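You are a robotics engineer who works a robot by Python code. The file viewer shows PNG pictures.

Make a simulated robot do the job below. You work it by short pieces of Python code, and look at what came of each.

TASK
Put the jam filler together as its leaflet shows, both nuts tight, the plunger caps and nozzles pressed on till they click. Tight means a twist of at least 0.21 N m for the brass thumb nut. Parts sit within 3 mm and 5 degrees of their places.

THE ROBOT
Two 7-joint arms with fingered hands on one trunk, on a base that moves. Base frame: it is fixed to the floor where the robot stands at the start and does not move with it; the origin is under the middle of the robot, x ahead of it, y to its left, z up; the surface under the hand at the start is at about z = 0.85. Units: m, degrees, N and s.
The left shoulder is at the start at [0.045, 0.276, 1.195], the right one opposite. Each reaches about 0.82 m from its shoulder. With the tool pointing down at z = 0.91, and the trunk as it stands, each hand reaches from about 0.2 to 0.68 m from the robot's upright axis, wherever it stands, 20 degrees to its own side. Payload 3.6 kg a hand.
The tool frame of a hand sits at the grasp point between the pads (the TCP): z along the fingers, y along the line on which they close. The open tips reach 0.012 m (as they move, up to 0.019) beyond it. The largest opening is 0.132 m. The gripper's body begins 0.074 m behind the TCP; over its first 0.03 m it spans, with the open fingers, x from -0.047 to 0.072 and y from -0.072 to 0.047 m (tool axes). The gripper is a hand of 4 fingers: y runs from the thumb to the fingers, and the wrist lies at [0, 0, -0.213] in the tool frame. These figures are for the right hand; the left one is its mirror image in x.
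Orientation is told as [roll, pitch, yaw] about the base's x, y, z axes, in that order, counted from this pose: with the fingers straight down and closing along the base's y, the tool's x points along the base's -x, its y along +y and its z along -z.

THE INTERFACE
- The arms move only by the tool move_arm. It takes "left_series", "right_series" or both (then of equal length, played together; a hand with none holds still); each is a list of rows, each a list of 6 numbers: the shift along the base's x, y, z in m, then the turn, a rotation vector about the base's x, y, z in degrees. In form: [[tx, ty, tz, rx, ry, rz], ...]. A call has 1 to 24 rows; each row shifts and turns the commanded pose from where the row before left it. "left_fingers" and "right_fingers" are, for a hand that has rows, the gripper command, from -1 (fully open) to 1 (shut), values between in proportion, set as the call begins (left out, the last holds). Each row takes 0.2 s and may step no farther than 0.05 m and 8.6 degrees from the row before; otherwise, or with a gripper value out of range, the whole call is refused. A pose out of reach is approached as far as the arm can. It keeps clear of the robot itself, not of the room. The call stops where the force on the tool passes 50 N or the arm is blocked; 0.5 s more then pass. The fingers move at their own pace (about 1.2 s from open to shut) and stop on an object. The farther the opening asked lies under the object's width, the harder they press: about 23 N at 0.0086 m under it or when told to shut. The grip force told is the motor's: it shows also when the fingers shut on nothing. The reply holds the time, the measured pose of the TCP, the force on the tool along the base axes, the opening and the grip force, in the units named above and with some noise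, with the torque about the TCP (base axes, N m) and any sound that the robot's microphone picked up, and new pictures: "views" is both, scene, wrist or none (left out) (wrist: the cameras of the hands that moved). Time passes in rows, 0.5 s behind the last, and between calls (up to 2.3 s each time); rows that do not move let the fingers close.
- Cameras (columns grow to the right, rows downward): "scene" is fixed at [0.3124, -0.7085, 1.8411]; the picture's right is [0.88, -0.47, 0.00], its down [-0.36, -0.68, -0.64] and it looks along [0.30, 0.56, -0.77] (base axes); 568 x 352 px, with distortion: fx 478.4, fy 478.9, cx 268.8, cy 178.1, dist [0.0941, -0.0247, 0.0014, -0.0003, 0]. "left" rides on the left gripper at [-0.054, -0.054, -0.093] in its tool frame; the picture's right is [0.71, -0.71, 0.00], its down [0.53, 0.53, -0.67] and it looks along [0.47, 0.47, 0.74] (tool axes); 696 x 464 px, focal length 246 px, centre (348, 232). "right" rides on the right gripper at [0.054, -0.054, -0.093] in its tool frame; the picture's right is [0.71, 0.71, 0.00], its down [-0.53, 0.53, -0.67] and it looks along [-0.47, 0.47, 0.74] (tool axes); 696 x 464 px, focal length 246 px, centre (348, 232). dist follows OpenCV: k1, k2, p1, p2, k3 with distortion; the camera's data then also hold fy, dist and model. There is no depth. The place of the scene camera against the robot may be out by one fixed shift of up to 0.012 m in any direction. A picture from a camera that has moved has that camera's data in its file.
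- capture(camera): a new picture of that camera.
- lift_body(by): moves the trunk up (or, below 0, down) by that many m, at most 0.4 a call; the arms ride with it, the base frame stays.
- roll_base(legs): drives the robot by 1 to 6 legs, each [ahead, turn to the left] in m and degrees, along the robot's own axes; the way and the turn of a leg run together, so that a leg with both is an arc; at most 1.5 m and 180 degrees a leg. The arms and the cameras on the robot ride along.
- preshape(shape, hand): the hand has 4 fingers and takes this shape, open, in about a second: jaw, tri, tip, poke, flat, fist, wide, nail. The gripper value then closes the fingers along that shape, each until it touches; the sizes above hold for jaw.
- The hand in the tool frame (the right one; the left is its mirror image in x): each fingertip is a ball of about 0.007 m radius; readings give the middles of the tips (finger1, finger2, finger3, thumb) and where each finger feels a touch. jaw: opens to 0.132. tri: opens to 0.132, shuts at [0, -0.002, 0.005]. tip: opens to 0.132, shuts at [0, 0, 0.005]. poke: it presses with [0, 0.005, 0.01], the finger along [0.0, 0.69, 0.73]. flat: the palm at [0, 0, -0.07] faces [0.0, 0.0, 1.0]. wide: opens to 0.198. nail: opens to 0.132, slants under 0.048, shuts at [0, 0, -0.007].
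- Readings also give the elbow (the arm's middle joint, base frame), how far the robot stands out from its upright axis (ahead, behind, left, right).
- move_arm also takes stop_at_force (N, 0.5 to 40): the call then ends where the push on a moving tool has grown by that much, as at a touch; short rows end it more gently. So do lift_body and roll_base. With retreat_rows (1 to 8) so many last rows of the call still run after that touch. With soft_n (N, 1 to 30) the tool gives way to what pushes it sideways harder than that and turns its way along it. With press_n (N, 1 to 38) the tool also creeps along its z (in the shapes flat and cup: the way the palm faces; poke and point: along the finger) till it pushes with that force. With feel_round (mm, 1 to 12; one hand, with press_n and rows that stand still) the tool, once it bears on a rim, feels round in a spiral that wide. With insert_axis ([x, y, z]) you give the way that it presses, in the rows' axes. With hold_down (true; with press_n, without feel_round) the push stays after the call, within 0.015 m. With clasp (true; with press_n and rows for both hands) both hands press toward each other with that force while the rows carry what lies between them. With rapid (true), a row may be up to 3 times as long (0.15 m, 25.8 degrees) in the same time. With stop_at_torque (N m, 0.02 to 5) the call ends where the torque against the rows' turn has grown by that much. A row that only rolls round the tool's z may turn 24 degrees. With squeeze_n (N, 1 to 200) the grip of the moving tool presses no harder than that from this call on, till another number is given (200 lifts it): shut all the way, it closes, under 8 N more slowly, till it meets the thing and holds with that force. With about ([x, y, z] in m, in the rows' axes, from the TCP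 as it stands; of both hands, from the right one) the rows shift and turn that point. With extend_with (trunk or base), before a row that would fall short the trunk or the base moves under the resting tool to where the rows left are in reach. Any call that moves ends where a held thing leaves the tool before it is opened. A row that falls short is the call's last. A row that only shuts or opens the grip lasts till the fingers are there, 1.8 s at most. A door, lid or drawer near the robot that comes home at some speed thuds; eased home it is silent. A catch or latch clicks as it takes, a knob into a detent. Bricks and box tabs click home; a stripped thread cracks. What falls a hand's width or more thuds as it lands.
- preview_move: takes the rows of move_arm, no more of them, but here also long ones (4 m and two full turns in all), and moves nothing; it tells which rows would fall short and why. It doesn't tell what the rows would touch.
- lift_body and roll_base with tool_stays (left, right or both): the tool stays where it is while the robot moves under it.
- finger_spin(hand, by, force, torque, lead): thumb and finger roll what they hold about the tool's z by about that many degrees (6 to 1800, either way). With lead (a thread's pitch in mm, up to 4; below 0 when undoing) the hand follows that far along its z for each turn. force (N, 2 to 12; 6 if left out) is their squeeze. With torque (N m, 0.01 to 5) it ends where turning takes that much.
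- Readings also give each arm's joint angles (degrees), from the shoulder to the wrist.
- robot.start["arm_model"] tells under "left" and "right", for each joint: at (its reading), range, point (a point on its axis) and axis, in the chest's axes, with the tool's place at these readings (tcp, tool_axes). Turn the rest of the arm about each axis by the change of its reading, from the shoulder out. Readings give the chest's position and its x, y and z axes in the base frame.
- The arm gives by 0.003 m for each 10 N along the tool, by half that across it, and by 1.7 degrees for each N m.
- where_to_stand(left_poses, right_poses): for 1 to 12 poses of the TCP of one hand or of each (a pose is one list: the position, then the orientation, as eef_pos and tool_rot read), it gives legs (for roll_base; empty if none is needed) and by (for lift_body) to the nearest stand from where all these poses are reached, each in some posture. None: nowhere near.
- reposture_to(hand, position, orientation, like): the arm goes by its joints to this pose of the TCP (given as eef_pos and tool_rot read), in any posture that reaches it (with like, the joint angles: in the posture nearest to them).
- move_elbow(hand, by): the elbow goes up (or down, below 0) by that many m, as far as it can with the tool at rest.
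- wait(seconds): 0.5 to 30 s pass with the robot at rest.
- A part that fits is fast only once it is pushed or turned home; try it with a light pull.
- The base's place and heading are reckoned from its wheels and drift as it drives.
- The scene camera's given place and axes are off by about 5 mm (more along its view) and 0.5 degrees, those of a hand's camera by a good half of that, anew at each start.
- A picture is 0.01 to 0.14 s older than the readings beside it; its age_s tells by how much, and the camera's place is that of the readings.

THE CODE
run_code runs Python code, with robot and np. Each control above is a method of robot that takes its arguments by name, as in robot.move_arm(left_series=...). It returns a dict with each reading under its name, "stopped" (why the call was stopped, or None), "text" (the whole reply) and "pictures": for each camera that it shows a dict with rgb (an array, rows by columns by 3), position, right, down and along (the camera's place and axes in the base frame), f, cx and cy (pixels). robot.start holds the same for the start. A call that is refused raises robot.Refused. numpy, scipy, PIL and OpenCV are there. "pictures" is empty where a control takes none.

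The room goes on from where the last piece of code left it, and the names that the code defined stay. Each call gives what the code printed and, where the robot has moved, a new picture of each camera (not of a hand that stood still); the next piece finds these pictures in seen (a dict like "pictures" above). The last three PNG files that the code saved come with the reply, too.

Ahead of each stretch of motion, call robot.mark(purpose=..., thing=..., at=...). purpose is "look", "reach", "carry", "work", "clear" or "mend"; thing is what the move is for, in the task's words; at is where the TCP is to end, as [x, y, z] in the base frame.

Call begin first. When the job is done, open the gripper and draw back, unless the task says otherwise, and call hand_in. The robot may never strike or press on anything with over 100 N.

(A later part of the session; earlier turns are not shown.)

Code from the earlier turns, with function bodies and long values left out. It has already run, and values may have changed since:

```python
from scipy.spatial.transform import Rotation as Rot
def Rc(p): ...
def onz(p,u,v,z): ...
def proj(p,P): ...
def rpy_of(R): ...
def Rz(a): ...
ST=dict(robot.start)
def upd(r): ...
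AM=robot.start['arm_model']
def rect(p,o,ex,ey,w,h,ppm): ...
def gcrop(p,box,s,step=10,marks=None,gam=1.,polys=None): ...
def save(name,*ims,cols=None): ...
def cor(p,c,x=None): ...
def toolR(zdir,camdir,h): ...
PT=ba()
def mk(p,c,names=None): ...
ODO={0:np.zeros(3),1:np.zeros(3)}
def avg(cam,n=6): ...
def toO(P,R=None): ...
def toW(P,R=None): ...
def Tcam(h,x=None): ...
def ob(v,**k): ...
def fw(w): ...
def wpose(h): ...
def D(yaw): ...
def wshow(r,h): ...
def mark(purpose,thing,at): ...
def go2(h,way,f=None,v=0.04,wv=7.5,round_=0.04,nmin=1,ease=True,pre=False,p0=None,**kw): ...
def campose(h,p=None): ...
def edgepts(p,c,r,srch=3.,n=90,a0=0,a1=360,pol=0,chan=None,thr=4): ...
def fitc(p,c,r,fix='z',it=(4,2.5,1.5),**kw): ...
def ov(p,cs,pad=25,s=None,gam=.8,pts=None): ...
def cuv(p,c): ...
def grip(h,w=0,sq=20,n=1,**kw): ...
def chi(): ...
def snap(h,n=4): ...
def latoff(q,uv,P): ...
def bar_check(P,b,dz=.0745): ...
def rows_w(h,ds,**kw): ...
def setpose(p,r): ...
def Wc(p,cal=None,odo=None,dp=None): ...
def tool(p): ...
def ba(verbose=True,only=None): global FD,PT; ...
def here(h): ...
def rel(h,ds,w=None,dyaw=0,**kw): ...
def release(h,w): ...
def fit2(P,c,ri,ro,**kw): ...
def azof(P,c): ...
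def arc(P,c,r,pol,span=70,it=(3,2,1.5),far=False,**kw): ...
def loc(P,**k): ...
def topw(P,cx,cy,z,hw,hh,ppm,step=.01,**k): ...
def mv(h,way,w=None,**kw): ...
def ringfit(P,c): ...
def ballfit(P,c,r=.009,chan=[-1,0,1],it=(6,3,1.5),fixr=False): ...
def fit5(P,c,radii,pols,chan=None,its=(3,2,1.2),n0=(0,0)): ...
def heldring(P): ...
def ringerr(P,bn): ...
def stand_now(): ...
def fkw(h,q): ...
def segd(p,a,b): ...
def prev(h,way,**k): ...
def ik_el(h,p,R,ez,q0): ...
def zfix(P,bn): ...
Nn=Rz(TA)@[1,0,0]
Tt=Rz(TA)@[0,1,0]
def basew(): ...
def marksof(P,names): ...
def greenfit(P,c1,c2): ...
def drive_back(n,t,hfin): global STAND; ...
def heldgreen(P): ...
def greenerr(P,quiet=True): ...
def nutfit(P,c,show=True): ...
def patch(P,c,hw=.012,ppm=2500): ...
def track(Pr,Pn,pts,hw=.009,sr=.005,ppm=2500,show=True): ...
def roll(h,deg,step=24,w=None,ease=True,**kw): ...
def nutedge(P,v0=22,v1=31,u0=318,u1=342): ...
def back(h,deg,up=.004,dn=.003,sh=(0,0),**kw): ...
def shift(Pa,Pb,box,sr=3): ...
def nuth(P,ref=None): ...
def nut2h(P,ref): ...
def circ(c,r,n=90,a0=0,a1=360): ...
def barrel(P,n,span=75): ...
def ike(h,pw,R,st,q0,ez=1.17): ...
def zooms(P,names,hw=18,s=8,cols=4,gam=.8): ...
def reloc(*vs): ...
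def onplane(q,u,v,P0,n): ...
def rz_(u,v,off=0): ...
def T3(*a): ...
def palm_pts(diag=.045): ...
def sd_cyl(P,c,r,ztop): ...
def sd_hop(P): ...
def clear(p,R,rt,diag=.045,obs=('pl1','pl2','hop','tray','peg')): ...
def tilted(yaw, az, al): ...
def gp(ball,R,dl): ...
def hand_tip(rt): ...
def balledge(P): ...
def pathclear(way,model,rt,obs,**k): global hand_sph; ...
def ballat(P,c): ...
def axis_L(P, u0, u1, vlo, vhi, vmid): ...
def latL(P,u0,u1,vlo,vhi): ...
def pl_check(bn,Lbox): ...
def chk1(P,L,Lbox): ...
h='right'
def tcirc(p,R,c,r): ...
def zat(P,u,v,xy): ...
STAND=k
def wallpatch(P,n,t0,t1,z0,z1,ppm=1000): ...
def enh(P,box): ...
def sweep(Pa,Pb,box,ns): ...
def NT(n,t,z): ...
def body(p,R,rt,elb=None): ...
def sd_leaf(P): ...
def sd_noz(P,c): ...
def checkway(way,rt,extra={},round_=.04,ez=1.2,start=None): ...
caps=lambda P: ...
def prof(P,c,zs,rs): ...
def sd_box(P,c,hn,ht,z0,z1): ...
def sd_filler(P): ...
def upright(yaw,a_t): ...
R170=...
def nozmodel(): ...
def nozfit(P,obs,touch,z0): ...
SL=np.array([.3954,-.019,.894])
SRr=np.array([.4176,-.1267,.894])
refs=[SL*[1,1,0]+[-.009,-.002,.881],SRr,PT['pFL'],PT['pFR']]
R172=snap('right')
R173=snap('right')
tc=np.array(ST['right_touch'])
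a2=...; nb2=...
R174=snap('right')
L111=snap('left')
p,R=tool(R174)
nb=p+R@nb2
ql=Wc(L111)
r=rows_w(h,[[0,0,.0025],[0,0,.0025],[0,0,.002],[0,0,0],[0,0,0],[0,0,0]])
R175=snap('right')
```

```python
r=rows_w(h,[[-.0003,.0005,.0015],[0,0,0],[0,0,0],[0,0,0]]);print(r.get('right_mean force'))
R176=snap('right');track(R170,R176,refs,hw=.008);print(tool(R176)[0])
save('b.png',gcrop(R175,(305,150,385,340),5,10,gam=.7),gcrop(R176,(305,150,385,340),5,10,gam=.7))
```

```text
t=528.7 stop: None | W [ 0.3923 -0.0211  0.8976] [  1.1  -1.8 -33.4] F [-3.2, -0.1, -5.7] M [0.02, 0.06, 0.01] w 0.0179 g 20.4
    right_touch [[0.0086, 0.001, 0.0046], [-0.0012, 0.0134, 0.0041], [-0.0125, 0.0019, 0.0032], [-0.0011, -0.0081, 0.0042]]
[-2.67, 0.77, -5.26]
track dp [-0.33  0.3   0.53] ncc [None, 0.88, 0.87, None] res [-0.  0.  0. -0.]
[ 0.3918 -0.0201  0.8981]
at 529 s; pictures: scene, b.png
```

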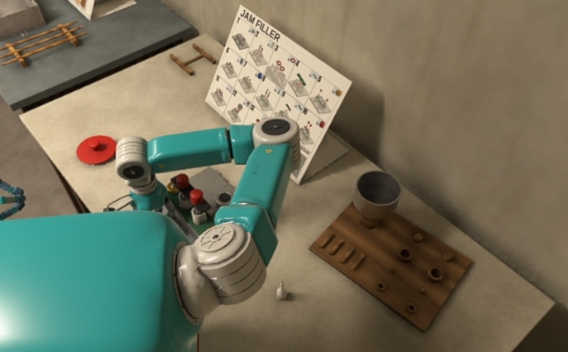

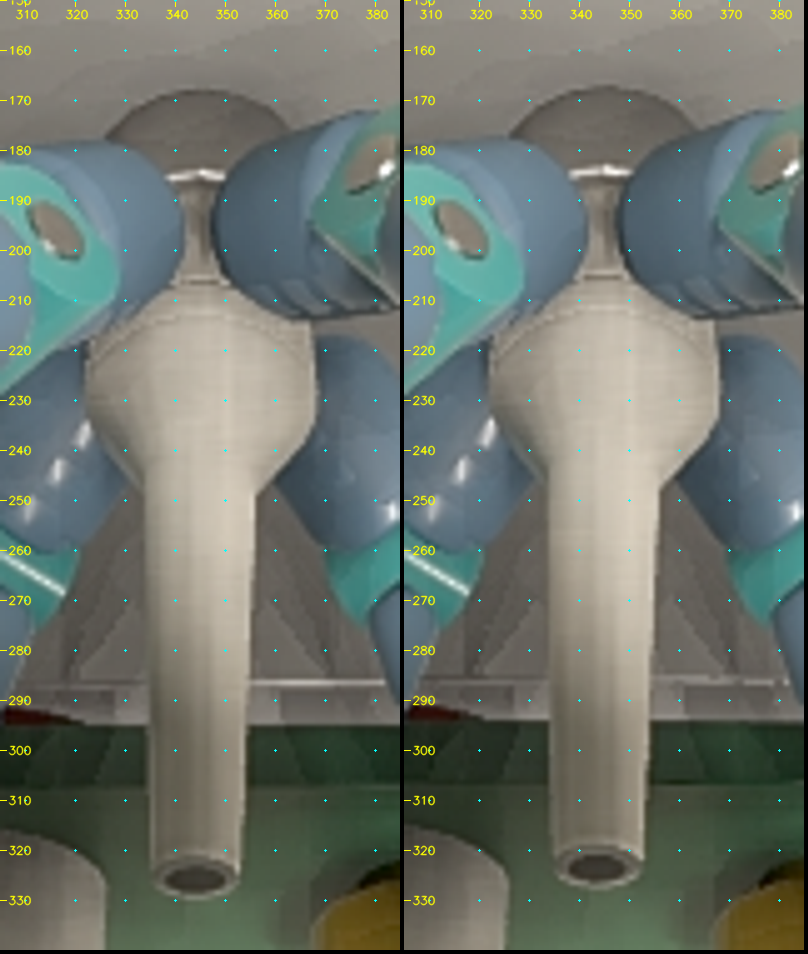

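```python
p,R=toW(*here(h))
way=[(p+[0,0,.03],None),(p+[-.006,-.001,.07],D(326.5)),(p+[-.008,-.002,.15],D(326.5))]
checkway(way,.0215,dict(filler=sd_filler,noz=lambda P:np.minimum(sd_cyl(P,SL,.0108,.903),sd_cyl(P,SL,.005,.946))),round_=.02)
mark('clear','white nozzle',way[-1][0])
r=release(h,.030)
r=mv(h,way,round_=.02,v=.03)
R177=snap('right');L112=snap('left')
save('a.png',gcrop(L112,(320,105,440,195),8,10,gam=.7))
b,hd=basew();cen=b+Rz(hd)@[.045,0,0];print(cen,cen@Nn,cen@Tt)
for hd_ in(36,39,42):
    o=cen-Rz(hd_)@[.045,0,0];st=(o[0],o[1],hd_,.003);print(hd_,o)
    for n,p,y in[('noz2',[.5656,-.314,.867],297),('noz2',[.5656,-.314,.95],297),('spigR',[.417,-.127,.90],326.5),('hop',[.85,-.2475,.98],237),('hop',[.85,-.2475,1.05],237),('sock',[.5576,-.0423,1.04],237)]:
        print('  ',n,*ike('right',p,D(y),st,[80,40,-60,90,-90,95,-40]))
    for n,p,y in[('lid',[.3306,.297,.883],0),('lid',[.3306,.297,.883],90),('sock',[.5576,-.0423,1.06],0),('sock',[.5576,-.0423,1.06],90)]:
        print('  L',n,*ike('left',p,D(y),st,[80,40,-60,90,-90,-95,0]))
print(AM['left']['range'],AM['left']['at'],AM['right']['at'],ST['left_joint angles'])
```

```text
leaf (0.2299, [-0.286, 0.047, -0.218], [0.374, -0.096, 0.982])
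wall (0.304, [-0.286, 0.047, -0.218], [0.374, -0.096, 0.982])
table (0.0431, [0.021, 0.0, 0.005], [0.381, -0.096, 0.907])
filler (0.009, [0.0, 0.039, -0.015], [0.381, -0.096, 0.907])
noz (0.0007, [0.0, 0.021, 0.005], [0.381, -0.096, 0.907])
q min [ 83.  41. -89. 118. -96.  76. -75.   0.] max [ 86.  43. -58. 120. -84. 101. -74.   0.] end [ 83.  41. -58. 119. -84. 101. -74.   0.]
t=530.4 stop: None | W [ 0.3911 -0.0203  0.896 ] [  1.1  -1.8 -33.4] F [-0.3, -0.5, -0.1] M [-0.01, -0.02, -0.01] w 0.0288 g 0.1
t=532.3 stop: None | W [ 0.3859 -0.0217  1.0515] [  0.4   0.  -33.8] F [0.1, 0.4, 0.5] M [0.0, 0.01, 0.02] w 0.0299 g 0.1
[ 0.1775 -0.262   0.    ] 0.12352967712832826 -0.29139130515078776
36 [ 0.1411 -0.2885  0.    ]
   noz2 [  64.   71.  -82.  131. -106.   73.  -95.] 0.0 [ 0.64 -0.58  1.17]
   noz2 [ 59.  73. -58. 134. -95.  89. -97.] 0.0 [ 0.63 -0.59  1.17]
   spigR [ 85.  28. -85. 114. -98.  79. -97.] 0.0 [ 0.61 -0.33  1.17]
   hop [  74.   50.  -56.   53. -100.   96.  -95.] 0.0 [ 0.65 -0.46  1.17]
   hop [  74.   44.  -32.   51. -119.  112.  -99.] 0.0 [ 0.65 -0.43  1.17]
   sock [  83.   23.  -53.   80. -100.  108.  -42.] 0.0 [ 0.6  -0.32  1.17]
  L lid [ 97. -13. 122.  88. -86. -75.  -4.] 0.0 [0.32 0.02 1.17]
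  L lid [ 97. -13. 122.  88. -86. -75.  86.] 0.0 [0.32 0.02 1.17]
  L sock [  88.    5.  -44.   61.   68. -112.  120.] 0.0 [0.31 0.07 1.17]
  L sock [ 120.  -20.  144.   22. -115. -101.  169.] 34.5 [ 0.32 -0.06  1.25]
39 [ 0.1425 -0.2903  0.    ]
   noz2 [  61.   74.  -79.  134. -108.   74.  -93.] 0.0 [ 0.65 -0.58  1.17]
   noz2 [ 55.  76. -54. 137. -95.  89. -96.] 0.0 [ 0.64 -0.59  1.17]
   spigR [ 84.  30. -85. 117. -99.  79. -94.] 0.0 [ 0.62 -0.32  1.17]
   hop [ 71.  56. -55.  60. -98.  95. -91.] 0.0 [ 0.67 -0.47  1.17]
   hop [  71.   51.  -35.   58. -112.  111.  -94.] 0.0 [ 0.66 -0.45  1.17]
   sock [ 82.  27. -53.  84. -98. 108. -38.] 0.0 [ 0.62 -0.31  1.17]
  L lid [ 97. -14. 122.  84. -87. -75.  -2.] 0.0 [0.31 0.02 1.17]
  L lid [ 97. -14. 122.  84. -87. -75.  88.] 0.0 [0.31 0.02 1.17]
  L sock [  90.    0.  -41.   55.   65. -112.  116.] 0.0 [0.3  0.05 1.18]
  L sock [ 119.  -20.  144.   17. -115. -100.  169.] 29.3 [ 0.31 -0.05  1.25]
42 [ 0.1441 -0.2921  0.    ]
   noz2 [  57.   78.  -77.  136. -109.   74.  -91.] 0.0 [ 0.66 -0.57  1.17]
   noz2 [ 49.  79. -50. 140. -94.  89. -94.] 0.0 [ 0.65 -0.59  1.17]
   spigR [  83.   33.  -85.  119. -100.   80.  -91.] 0.0 [ 0.63 -0.31  1.17]
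   hop [ 67.  62. -53.  66. -97.  95. -88.] 0.0 [ 0.68 -0.48  1.17]
   hop [  68.   57.  -35.   64. -108.  111.  -91.] 0.0 [ 0.68 -0.46  1.17]
   sock [ 80.  32. -53.  88. -97. 107. -35.] 0.0 [ 0.63 -0.31  1.17]
  L lid [ 95. -16. 118.  79. -86. -78.   1.] 0.0 [0.3  0.02 1.16]
  L lid [ 94. -17. 115.  80. -84. -80.  91.] 0.0 [0.29 0.02 1.15]
  L sock [  91.   -5.  -38.   49.   59. -112.  111.] 0.0 [0.29 0.03 1.18]
  L sock [ 117.  -20.  144.   11. -114. -100.  169.] 24.7 [ 0.3  -0.04  1.24]
[[-66.0, 170.0], [-23.0, 147.0], [-147.0, 147.0], [2.0, 144.0], [-164.0, 164.0], [-115.0, 115.0], [-172.0, 172.0]] [98.15, 34.8, -63.62, 94.16, -77.5, 100.68, -8.2] [70.93, 80.88, -45.13, 98.29, -80.08, 107.94, 126.13] [72.1, 90.8, -95.0, 141.9, -107.7, -1.0, 47.2]
at 532 s; pictures: scene, right, a.png
```

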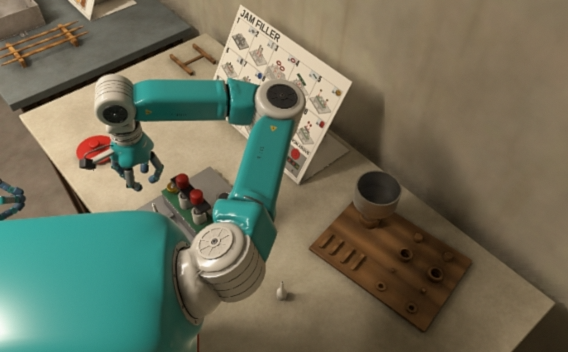

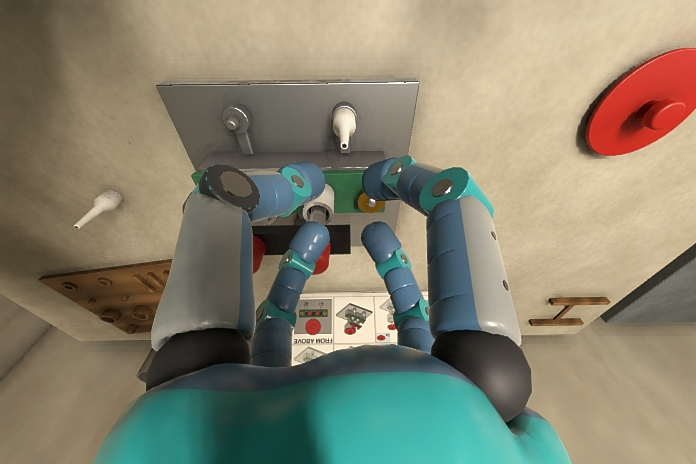

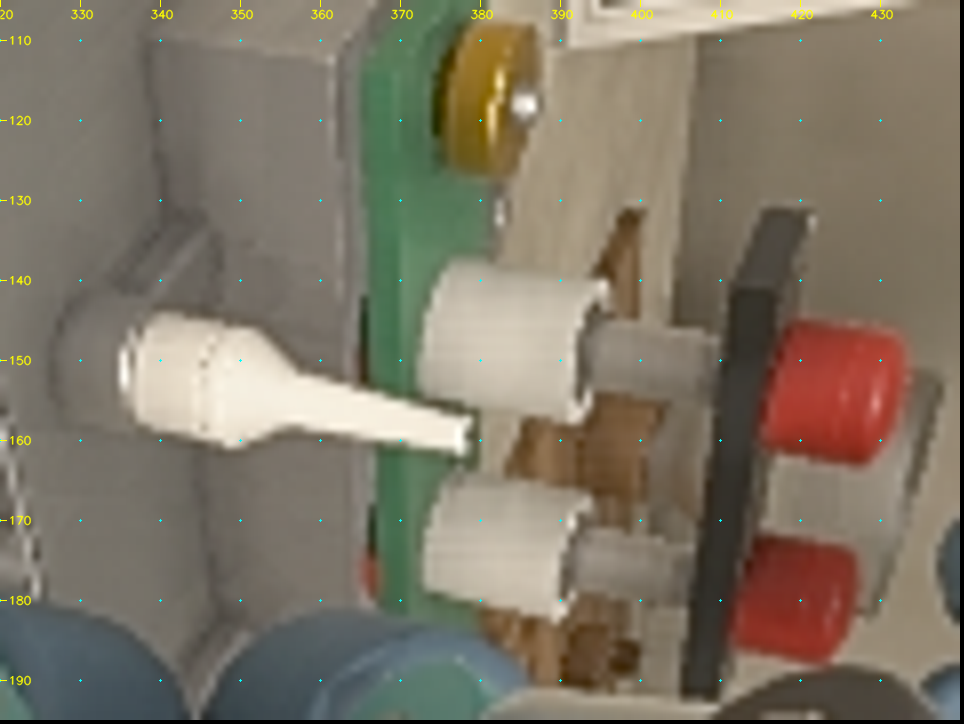

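```python
NZ2=PT['noz2'].copy()
mark('reach','white nozzle',np.r_[NZ2[:2],.867])
r=upd(robot.roll_base(legs=[[0,-29.3]]));print(r['stopped'],r['robot x, y, heading'])
k=max(ODO)+1;ODO[k]=ODO[STAND].copy();STAND=k
b,hd=basew();print(b,hd,b@Nn,b@Tt);wshow(r,h)
R178=snap('right');L113=snap('left')
PT['nozL']=np.r_[SL[:2],.881+.0647]
save('a.png',*zooms(R178,['spigR','studR','pFR','noz2','nozL','pFL'],hw=24,s=6),*zooms(L113,['studL','nozL','pFL','spigR','studR','noz2'],hw=24,s=6),cols=4)
```

```text
None [0.1578, -0.2849, 40.4]
[ 0.1481 -0.2827  0.    ] 38.121006577366245 0.09063798760703942 -0.30596001781966836
t=534.8 stop: None | W [ 0.4834 -0.1493  1.0509] [  0.4   0.  -63.2] F [0.4, 0.0, -0.3] M [0.01, -0.03, -0.03] w 0.0299 g 0.0
at 535 s; pictures: scene, right, left, a.png
```

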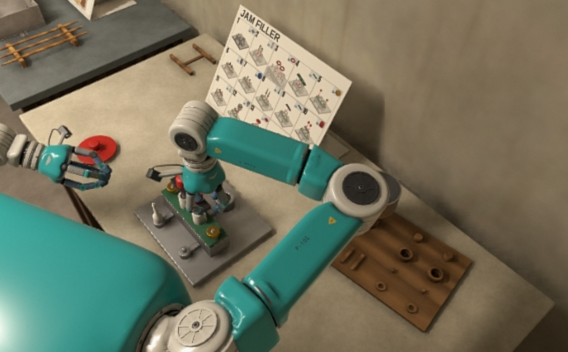

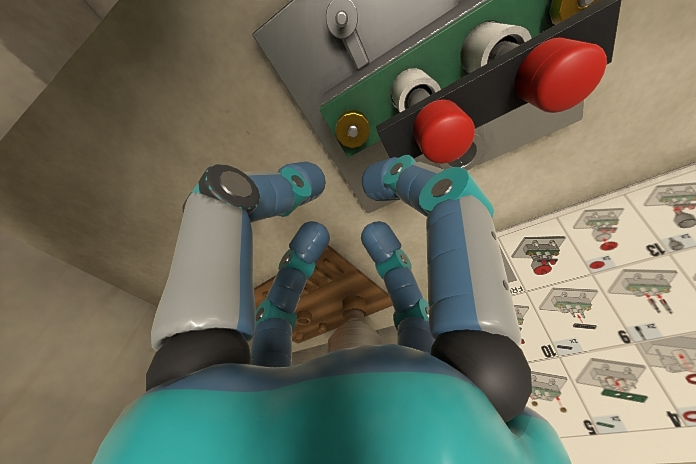

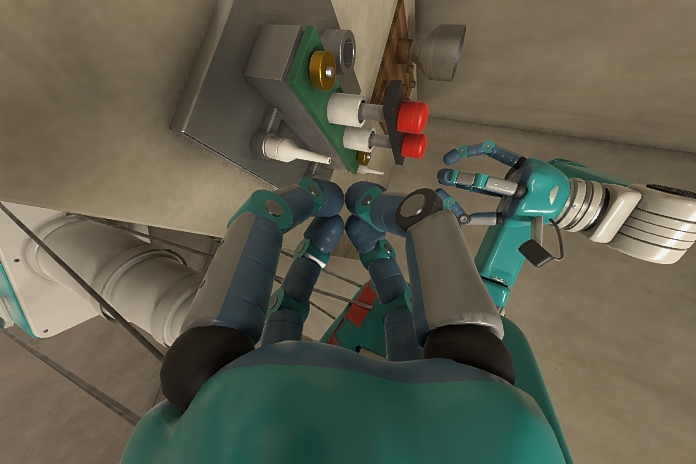

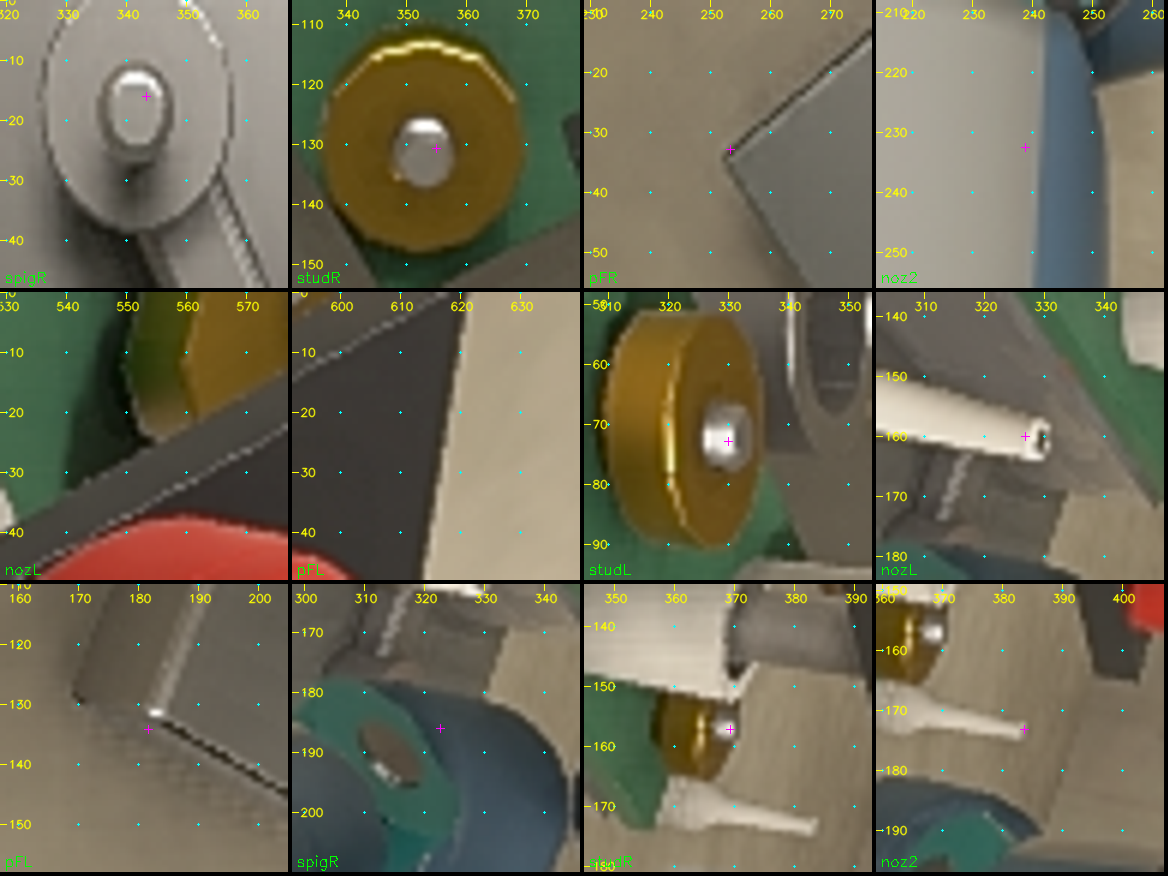

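```python
reloc((R178,dict(spigR=(341.5,18.3),studR=(353,132),pFR=(252.7,34.3))),(L113,dict(studL=(331,72.3),pFL=(183,131.5),studR=(369.8,157),noz2=(383.5,173.3))))
b,hd=basew();print(b,hd,b@Nn,b@Tt)
way=[(np.r_[NZ2[:2]+[-.015,.03],1.0],D(300)),(np.r_[NZ2[:2],.94],D(301))]
checkway(way,.026,dict(filler=sd_filler,hop=sd_hop,noz=lambda P:sd_noz(P,NZ2)))
if mv(h,way,pre=True):
    r=mv(h,way,w=.038)
    R179=snap('right');L114=snap('left');print(ST['right_joint angles'],toW(ST['right_elbow']))
    save('b.png',gcrop(R179,(310,115,380,215),8,10,marks=marksof(R179,['noz2']),gam=.7))
```

```text
odo [ 0.0017  0.0083 -0.0398] -> [-0.0001  0.0068 -0.0338] -1.9391910687950085
[0.2 0.5 0.6] {'spigR': [0.4, 0.1], 'studR': [0.0, 0.2], 'pFR': [-0.3, -0.2]}
[-0.2 -0.5  0.3] {'studL': [0.0, -0.4], 'pFL': [0.2, 0.4], 'studR': [-0.3, -0.1], 'noz2': [0.1, 0.3]}
[ 0.1479 -0.2832  0.    ] 38.46080893120499 0.09040490725494071 -0.30647780125166607
leaf (0.279, [0.0, 0.045, -0.023], [0.494, -0.417, 0.94])
wall (0.3393, [-0.283, 0.04, -0.164], [0.456, -0.281, 1.036])
table (0.0768, [0.026, -0.0, 0.005], [0.494, -0.417, 0.94])
filler (0.035, [0.028, 0.0, 0.003], [0.447, -0.246, 1.048])
hop (0.1856, [0.0, 0.048, -0.032], [0.494, -0.417, 0.94])
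noz (0.0215, [0.026, -0.0, 0.005], [0.494, -0.417, 0.94])
q min [ 64.  43. -68. 121. -95.  81. -98.   0.] max [ 83.  79. -58. 139. -83. 101. -74.   0.] end [ 64.  79. -68. 139. -95.  81. -98.   0.]
7 rows; every row is in reach
t=536.7 stop: None | W [ 0.5665 -0.3156  0.941 ] [ -0.1  -0.  -59.3] F [0.1, 0.2, -0.3] M [0.02, 0.02, 0.0] w 0.0374 g 0.1
[57.2, 77.7, -59.3, 138.8, -95.4, 85.7, -98.7] [ 0.6478 -0.5917  1.1783]
at 537 s; pictures: scene, right, b.png
```

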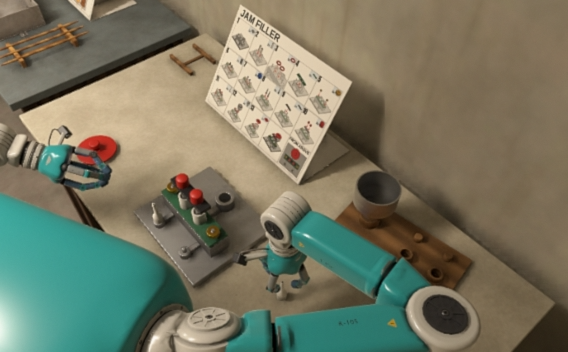

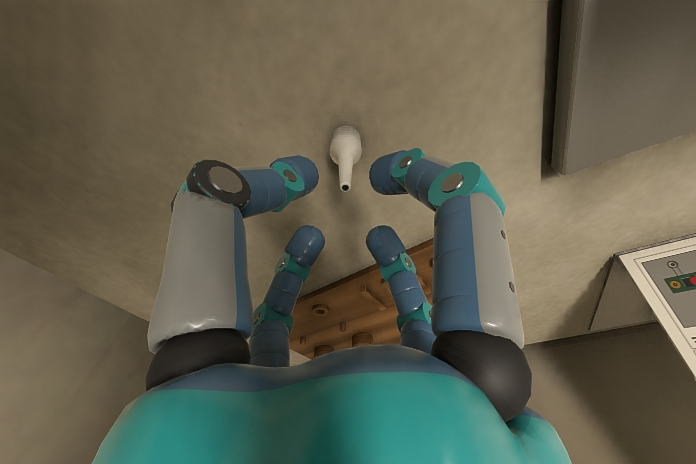

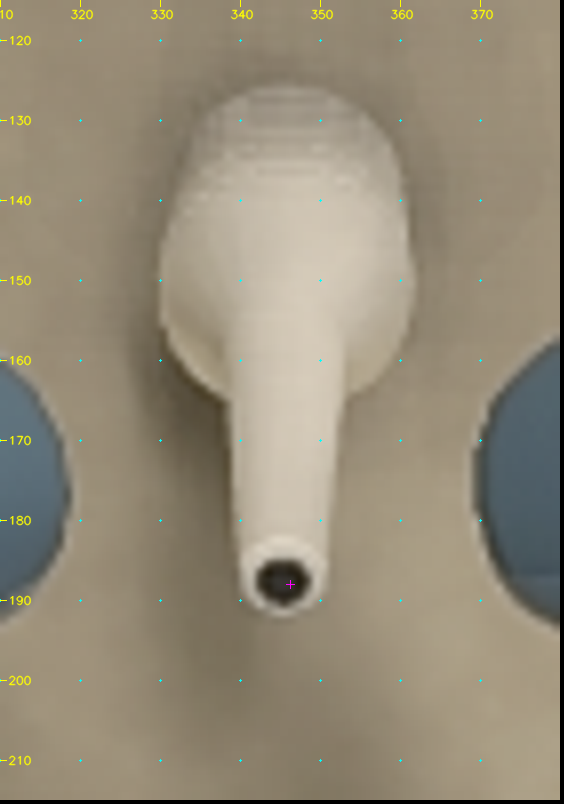

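```python
q=Wc(R179);tp=onz(q,345.3,187.6,.9157);az=azof(R179,tp);cb=fitc(R179,np.r_[tp[:2],.851],.0108,a0=az-80,a1=az+80,it=(4,2,1.5));print(tp,cb,tool(R179)[0])
NZ2=np.r_[(tp[:2]+cb[0][:2])/2,.868]
mark('reach','white nozzle',NZ2)
r=mv(h,[(NZ2+[0,0,.03],D(301)),(NZ2,D(301))],round_=.015,v=.02,stop_at_force=3)
R180=snap('right');q=Wc(R180);p,R=tool(R180)
cb=fitc(R180,np.r_[NZ2[:2],.851],.0108,a0=az-70,a1=az+70,it=(6,3,1.5),fix='zr');print(cb,p)
save('b.png',gcrop(R180,(300,160,390,330),6,10,gam=.8,polys=prof(R180,cb[0],[.851,.869,.9157],[.0108,.0108,.003])))
```

```text
[ 0.5649 -0.3144  0.9157] (array([ 0.5645, -0.314 ,  0.851 ]), np.float64(0.010279286703111267), 85, 0.07) [ 0.5667 -0.3154  0.9406]
t=539.9 stop: None | W [ 0.5638 -0.3128  0.8691] [ -0.1   0.  -58.8] F [0.5, -0.2, 0.0] M [0.01, -0.04, 0.0] w 0.0374 g 0.0
(array([ 0.5646, -0.3149,  0.851 ]), 0.0108, 90, 0.16) [ 0.5636 -0.3129  0.8687]
at 540 s; pictures: scene, right, b.png
```

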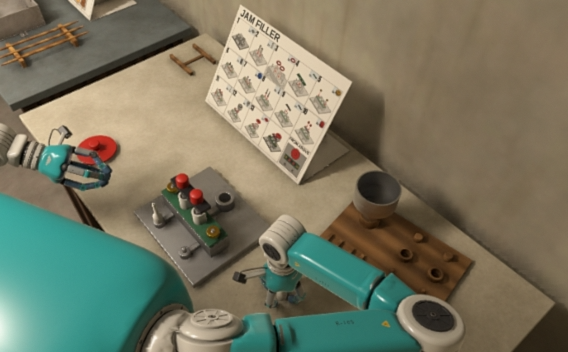

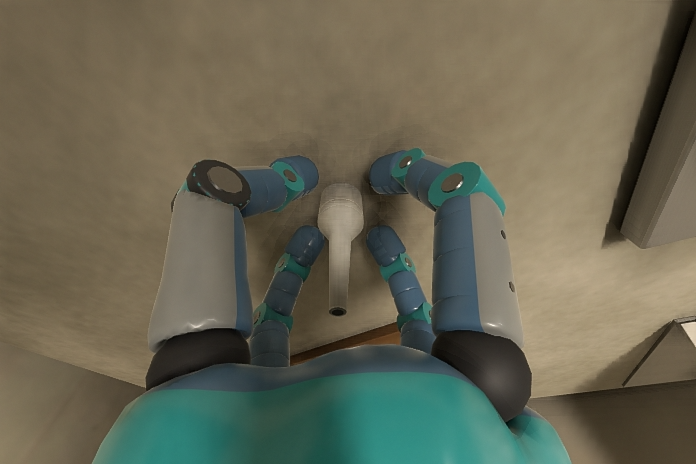

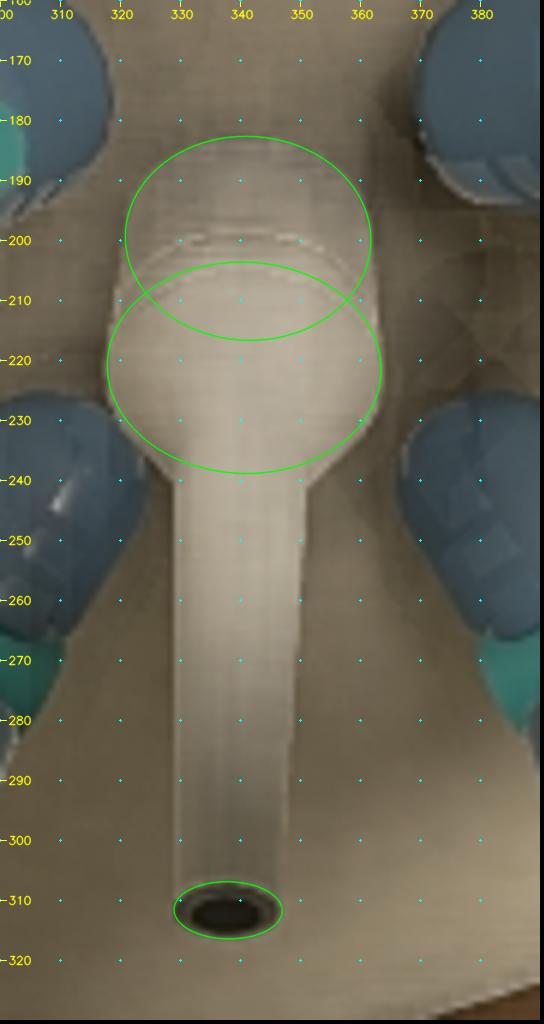

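```python
r=rows_w(h,[[.0005,-.0015,-.001]])
r=grip(h,0,20,n=2)
R181=snap('right');p,R=tool(R181);print(p)
save('b.png',gcrop(R181,(315,178,375,335),7,10,gam=.8))
```

```text
t=540.4 stop: None | W [ 0.5638 -0.3147  0.8676] [ -0.1   0.  -58.8] F [0.0, 0.0, 0.2] M [-0.01, 0.01, 0.0] w 0.0374 g 0.1
t=541.9 stop: None | W [ 0.5638 -0.3152  0.8671] [ -0.1   0.  -58.8] F [-0.1, -0.1, -0.4] M [0.02, 0.02, -0.01] w 0.0157 g 19.8
    right_touch [[0.0087, -0.0002, 0.0042], [-0.0003, 0.0097, 0.0052], [-0.0112, 0.0003, 0.0039], [-0.0005, -0.0095, 0.0046]]
[ 0.5642 -0.3146  0.8677]
at 542 s; pictures: scene, right, b.png
```

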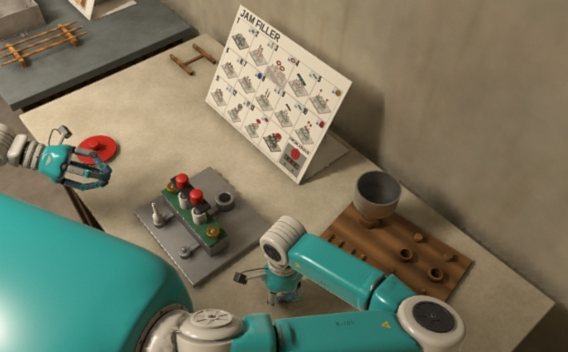

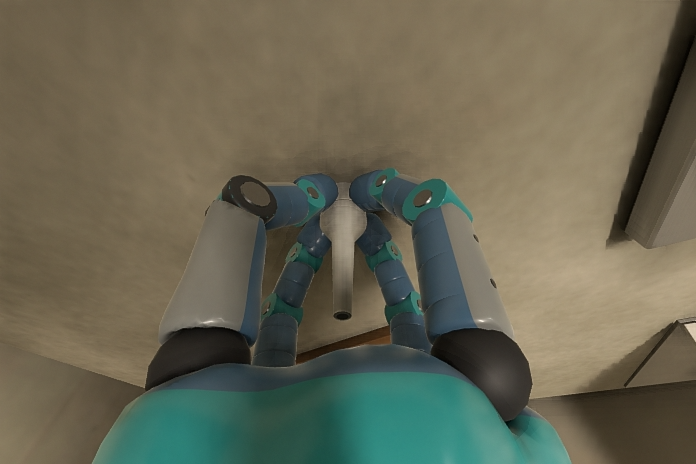

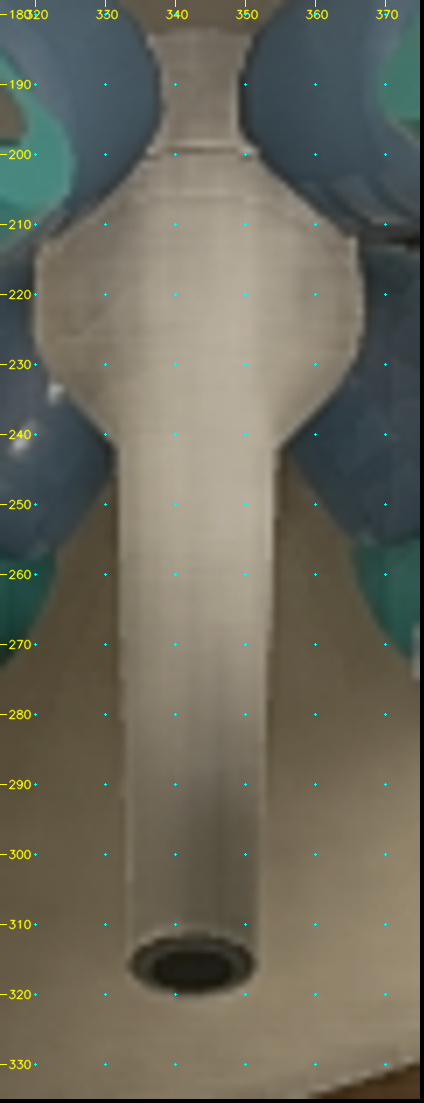

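```python
nb_t,a_t=nozfit(R181,dict(tip=(342.5,315.8),neck=(343,241.7),gr=(343,199),bo=(343,182),sh=(343.4,221)),np.array([-.001,.0002]),.0167)
SR=np.array([.4174,-.1268,.894])
for al in (0,2):
    w_=[np.inf,None]
    for z in np.arange(.881,.95,.004):
        Rr=Rot.from_rotvec(al*np.array([-np.sin(np.radians(191.5)),np.cos(np.radians(191.5)),0]),degrees=True).as_matrix()@upright(326.5,a_t);pp=np.r_[SR[:2],z]-Rr@nb_t;B=body(pp,Rr,.0155);d=sd_filler(B[:,:3])-B[:,3]
        if d.min()<w_[0]: w_=[round(d.min(),4),round(z,3),np.round(Rr.T@(B[d.argmin(),:3]-pp),3)]
    print(al,w_)
RN=Rot.from_rotvec(1.*np.array([-np.sin(np.radians(191.5)),np.cos(np.radians(191.5)),0]),degrees=True).as_matrix()@upright(326.5,a_t);pN=SR+[0,0,.024]-RN@nb_t-Nn*.002;print(pN,rpy_of(RN))
way=[(np.r_[NZ2[:2],.925],D(302)),(NT(.452,-.312,.972),D(314)),(NT(.374,-.262,.968),D(324)),(pN,RN)]
checkway(way,.0155,dict(hop=sd_hop,filler=sd_filler,noz=lambda P:np.minimum(sd_cyl(P,SL,.0108,.903),sd_cyl(P,SL,.005,.946))),round_=.04)
mv(h,way,pre=True)
```

```text
base [-0.0003  0.      0.0168] axis [-0.0154  0.0207 -0.9997] res [-0.1 -0.1  0.5 -0.2 -0.6  0.6 -0.3 -0.2 -0.4 -0.2  0.9  0.1  0.1]
0 [np.float64(0.0057), np.float64(0.881), array([-0.038,  0.   , -0.024])]
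2 [np.float64(0.0073), np.float64(0.881), array([-0.038,  0.   , -0.024])]
[ 0.4145 -0.1272  0.9348] [  1.8928  -1.5897 -33.5244]
leaf (0.2663, [0.0, 0.043, -0.032], [0.493, -0.418, 0.877])
wall (0.3429, [-0.288, -0.03, -0.229], [0.427, -0.297, 0.97])
table (0.0139, [0.0, 0.016, 0.005], [0.493, -0.418, 0.877])
hop (0.1927, [0.0, 0.043, -0.032], [0.493, -0.418, 0.896])
filler (0.018, [-0.019, 0.041, -0.076], [0.382, -0.205, 0.935])
noz (0.0725, [0.0, 0.043, -0.032], [0.382, -0.205, 0.935])
q min [  67.   30.  -89.  121. -106.   69.  -98.    0.] max [ 89.  78. -72. 138. -91.  87. -87.   0.] end [ 89.  30. -83. 121. -96.  81. -90.   0.]
10 rows; every row is in reach
at 542 s; pictures: scene
```

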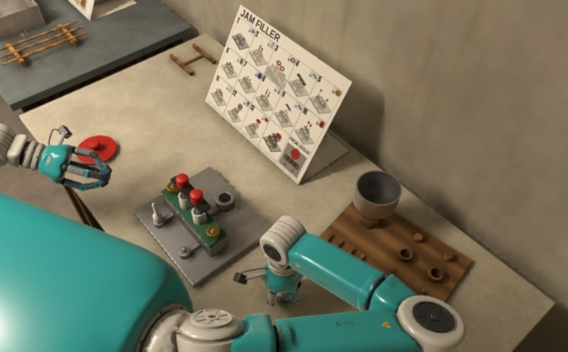

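```python
mark('carry','white nozzle',SR+[0,0,.004])
r=mv(h,way,v=.035)
R182=snap('right');L115=snap('left');print(ST['right_joint angles'],toW(ST['right_elbow']),ST['right_touch'])
q=Wc(R182);p,R=tool(R182);azs=azof(R182,SR)
c1=fitc(R182,np.r_[SR[:2],.865],.01264,a0=azs-65,a1=azs+65,it=(5,3,1.5),fix='zr');c2=fitc(R182,np.r_[c1[0][:2],.881],.01273,a0=azs-70,a1=azs+70,it=(3,2,1.5),fix='zr');print(c1,c2,p)
save('b.png',gcrop(R182,(305,130,385,335),6,10,gam=.7,polys=[proj(q,circ(c[0],c[1])) for c in(c1,c2)]))
```

```text
t=544.6 stop: None | W [ 0.4134 -0.1266  0.9332] [  2.   -1.5 -33.4] F [0.2, -0.3, -0.6] M [-0.03, 0.01, -0.01] w 0.0162 g 20.1
    right_touch [[0.0098, -0.0004, 0.0044], [0.0002, 0.0099, 0.0041], [-0.011, 0.0, 0.0037], [0.0002, -0.0105, 0.0049]]
[77.6, 27.3, -72.3, 120.5, -101.7, 94.8, -91.4] [ 0.6234 -0.3185  1.1392] [[0.0098, -0.0004, 0.0044], [0.0002, 0.0099, 0.0041], [-0.011, 0.0, 0.0037], [0.0002, -0.0105, 0.0049]]
(array([ 0.4164, -0.1284,  0.865 ]), 0.01264, 90, 0.06) (array([ 0.4161, -0.1281,  0.881 ]), 0.01273, 86, 0.06) [ 0.4129 -0.1263  0.9329]
at 545 s; pictures: scene, right, b.png
```

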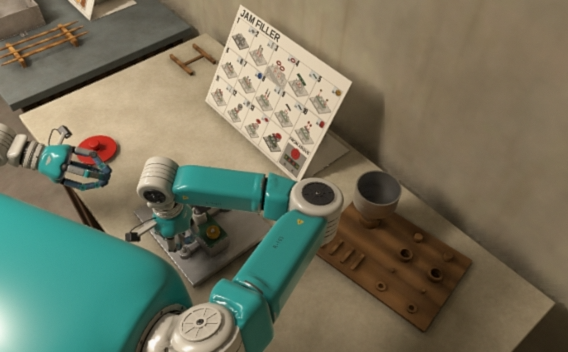

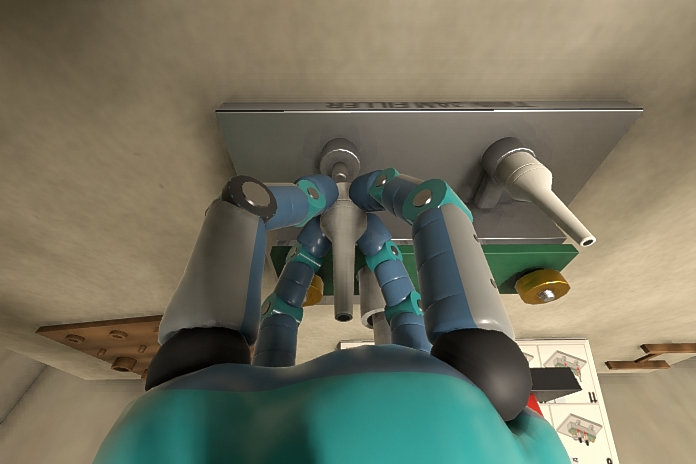

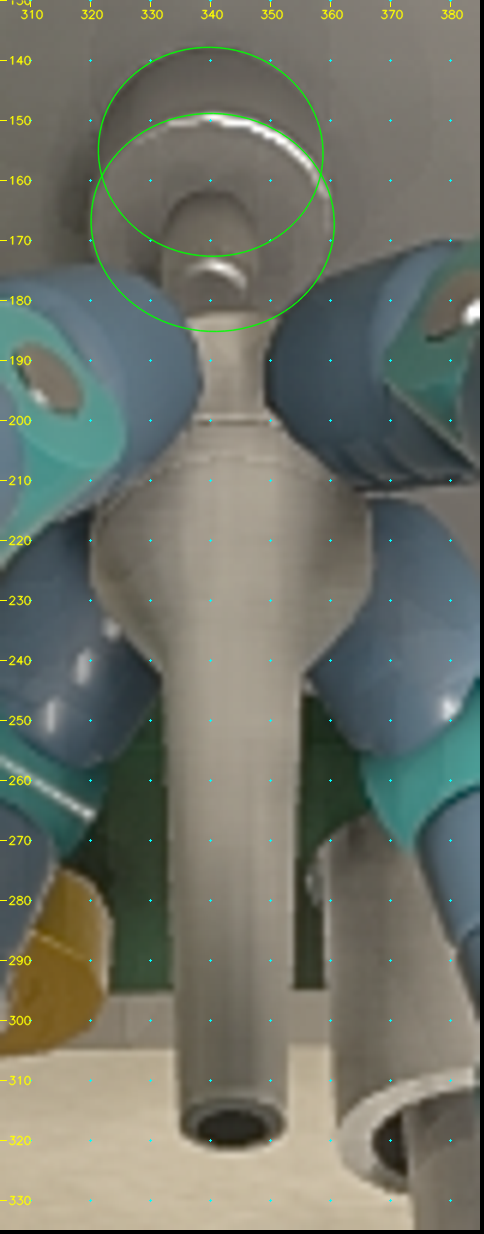

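```python
nb_t,a_t=nozfit(R182,dict(tip=(343.5,317.2),neck=(343.6,242.5),gr=(343,200),bo=(343,182.3),sh=(343.6,222)),np.array([-.0007,0.]),.0166)
R170['dp']=np.zeros(3)
track(R170,R182,[SRr*[1,1,0]+[-.009,-.002,.881],SL*[1,1,0]+[-.011,-.002,.875],PT['pFL'],PT['pFR'],PT['studR'],NT(.345,-.15,.8655)],hw=.008)
q=Wc(R182);p,R=tool(R182)
c1=fitc(R182,np.r_[SR[:2],.865],.01264,a0=azs-65,a1=azs+65,it=(5,3,1.5),fix='zr');c2=fitc(R182,np.r_[c1[0][:2],.881],.01273,a0=azs-70,a1=azs+70,it=(3,2,1.5),fix='zr');print(c1,c2,p)
SR=np.r_[(c1[0][:2]+c2[0][:2])/2,.894];nb=p+R@nb_t;d=SR+[0,0,.004]-nb;print(SR,nb,R@a_t,d)
```

```text
base [-0.0002  0.0001  0.0165] axis [-0.0177  0.0289 -0.9994] res [-0.   0.1  0.  -0.1 -0.4 -0.1 -0.2  0.1 -0.1 -0.4  0.4  0.7 -0.1]
track dp [0.48 1.59 1.12] ncc [0.74, 0.59, 0.8, 0.9, None, 0.84] res [-0.5 -0.3 -8.1  0.8  0.2  0.1  0.3  0.1 -7.9 -0.2]
(array([ 0.4174, -0.1268,  0.865 ]), 0.01264, 90, 0.07) (array([ 0.4171, -0.1264,  0.881 ]), 0.01273, 85, 0.06) [ 0.4134 -0.1247  0.934 ]
[ 0.4172 -0.1266  0.894 ] [ 0.4144 -0.1246  0.9175] [-0.0109 -0.0001  0.9999] [ 0.0029 -0.002  -0.0195]
at 545 s; pictures: none, as the robot has not moved
```

```python
r=rows_w(h,[[.0013,-.001,-.005],[.0007,-.0005,-.009],[0,0,-.005]])
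R183=snap('right')
refs=[SR*[1,1,0]+[-.009,-.002,.881],PT['pFL'],PT['pFR'],NT(.345,-.15,.8655),PT['nozL']]
def chk(P):
    track(R182,P,refs,hw=.008);p,R=tool(P);nb=p+R@nb_t
    c1=fitc(P,np.r_[SR[:2],.865],.01264,a0=azs-60,a1=azs+60,it=(3,2,1.5),fix='zr');c2=fitc(P,np.r_[SR[:2],.881],.01273,a0=azs-40,a1=azs+40,it=(3,2,1.5),fix='zr')
    print(p,nb,'to go',SR-nb,c1,c2);save('b.png',gcrop(P,(305,140,385,335),5,10,gam=.7));return SR-nb
d=chk(R183)
```

```text
t=545.7 stop: None | W [ 0.4158 -0.1295  0.9159] [  2.2  -1.4 -33.5] F [0.4, -0.6, 0.5] M [-0.02, 0.0, -0.01] w 0.0162 g 19.9
    right_touch [[0.0092, 0.0002, 0.0046], [-0.0001, 0.0105, 0.0049], [-0.0114, -0.0002, 0.0044], [-0.0005, -0.01, 0.0042]]
track dp [ 0.79  1.27 -0.48] ncc [0.84, None, 0.98, 0.91, 0.81] res [-0.2  0.2 -0.1  0.1  0.9  0.1 -0.  -1.1]
[ 0.4166 -0.1278  0.9147] [ 0.4175 -0.1276  0.8982] to go [-0.0003  0.001  -0.0042] (array([ 0.4173, -0.1266,  0.865 ]), 0.01264, 90, 0.06) (array([ 0.417 , -0.1264,  0.881 ]), 0.01273, 85, 0.05)
at 546 s; pictures: scene, right, b.png
```

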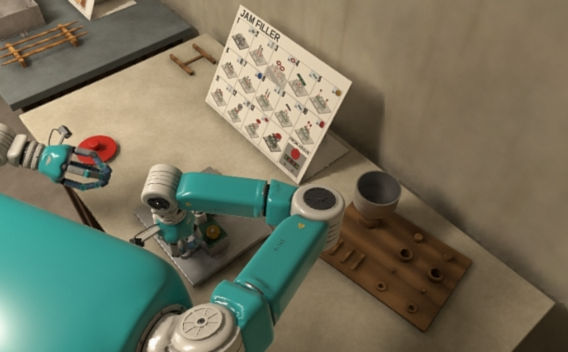

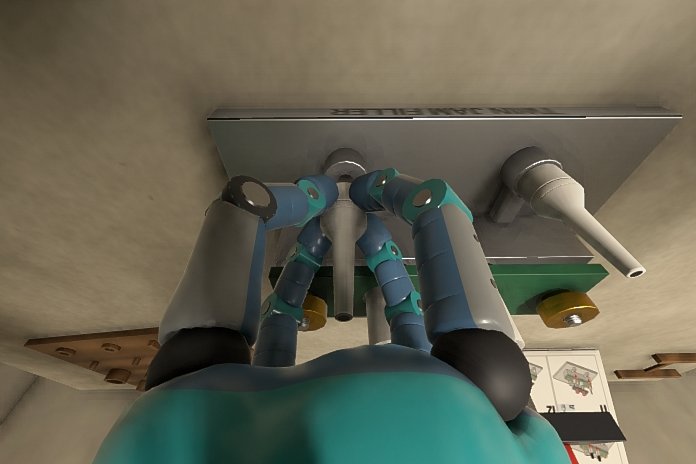

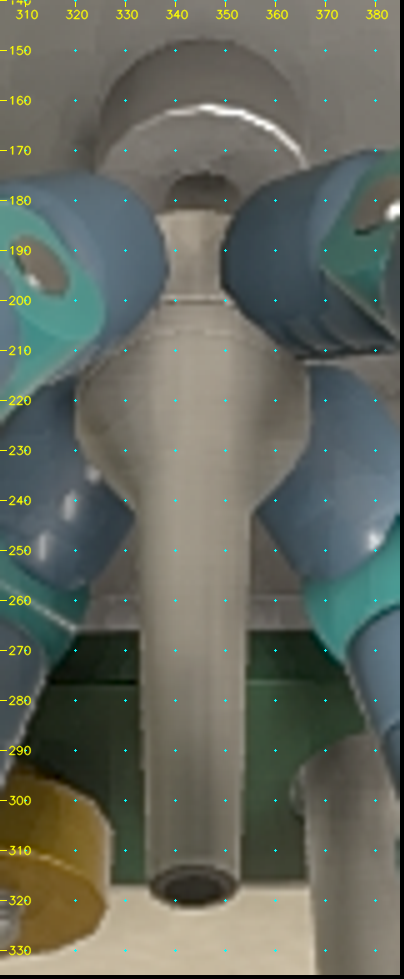

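```python
r=rows_w(h,[[-.0002,.0008,-.002],[0,0,-.002],[0,0,-.003],[0,0,-.003]],stop_at_force=3)
R184=snap('right');d=chk(R184)
```

```text
t=547.0 stop: None | W [ 0.4152 -0.1275  0.9057] [  2.2  -1.4 -33.6] F [-0.2, 0.7, 0.2] M [0.02, -0.03, 0.0] w 0.0163 g 19.6
    right_touch [[0.0089, -0.0002, 0.0048], [0.0, 0.0099, 0.0054], [-0.0117, -0.0006, 0.0046], [-0.0005, -0.0096, 0.0047]]
track dp [ 1.19  1.   -0.85] ncc [0.56, None, 0.94, 0.92, 0.8] res [ 0.2  0.4 -1.2 -0.4  1.6  0.5 -0.1 -1.5]
[ 0.4163 -0.1263  0.9045] [ 0.4173 -0.1261  0.8881] to go [-0.     -0.0005  0.0059] (array([ 0.4173, -0.1263,  0.865 ]), 0.01264, 90, 0.06) (array([ 0.4179, -0.1271,  0.881 ]), 0.01273, 85, 0.17)
at 547 s; pictures: scene, right, b.png
```

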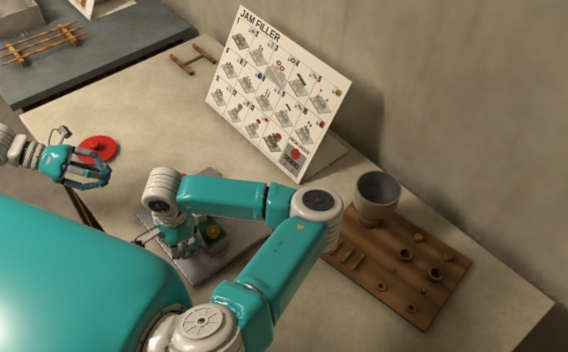

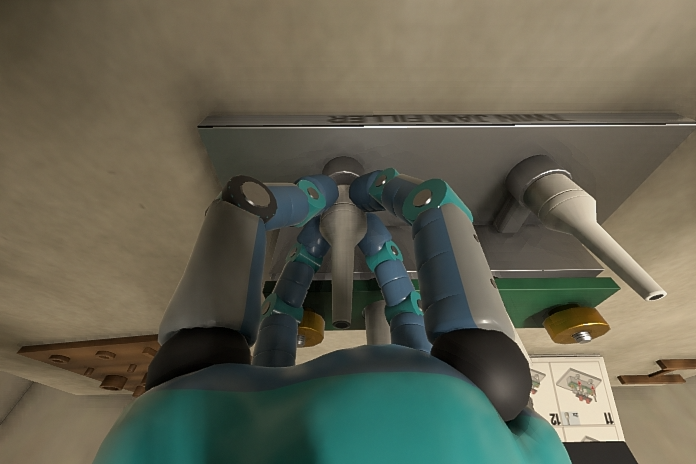

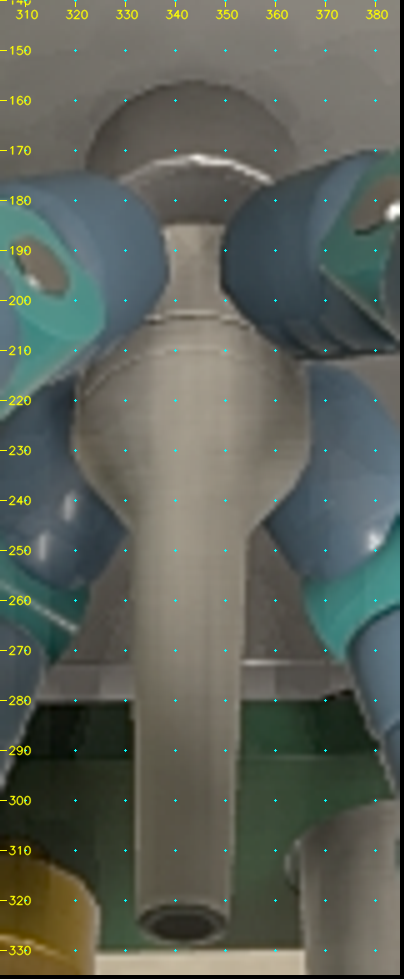

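```python
nb2,a2=nozfit(R184,dict(tip=(341.5,324.2),neck=(342.7,246.3),gr=(343,203.3),bo=(343,184.6),sh=(343,225.5)),np.array([-.001,0.]),.0145)
p,R=tool(R184);print(p+R@nb2,R@a2,SR,ST['right_fingertips'])
L116=snap('left');ql=Wc(L116)
save('a.png',gcrop(L116,(300,140,400,230),9,10,gam=.7,marks=proj(ql,np.array([SR,p+R@nb2,p+R@(nb2+a2*.0647)]))))
S5=avg('scene');save('b.png',gcrop(S5,(140,200,230,280),10,10,gam=.7))
```

```text
base [-0.0004  0.      0.0146] axis [-0.0354  0.0347 -0.9988] res [-0.   0.   0.1  0.3 -0.8 -0.3 -0.4  0.2  0.  -0.7  0.4  0.7  0.1]
[ 0.4173 -0.1262  0.8899] [ 0.0069 -0.0097  0.9999] [ 0.4172 -0.1266  0.894 ] [[0.0131, -0.0005, 0.0049], [-0.0008, 0.0139, 0.0056], [-0.0158, 0.0008, 0.0045], [-0.0001, -0.0141, 0.0046]]
at 547 s; pictures: a.png, b.png
```

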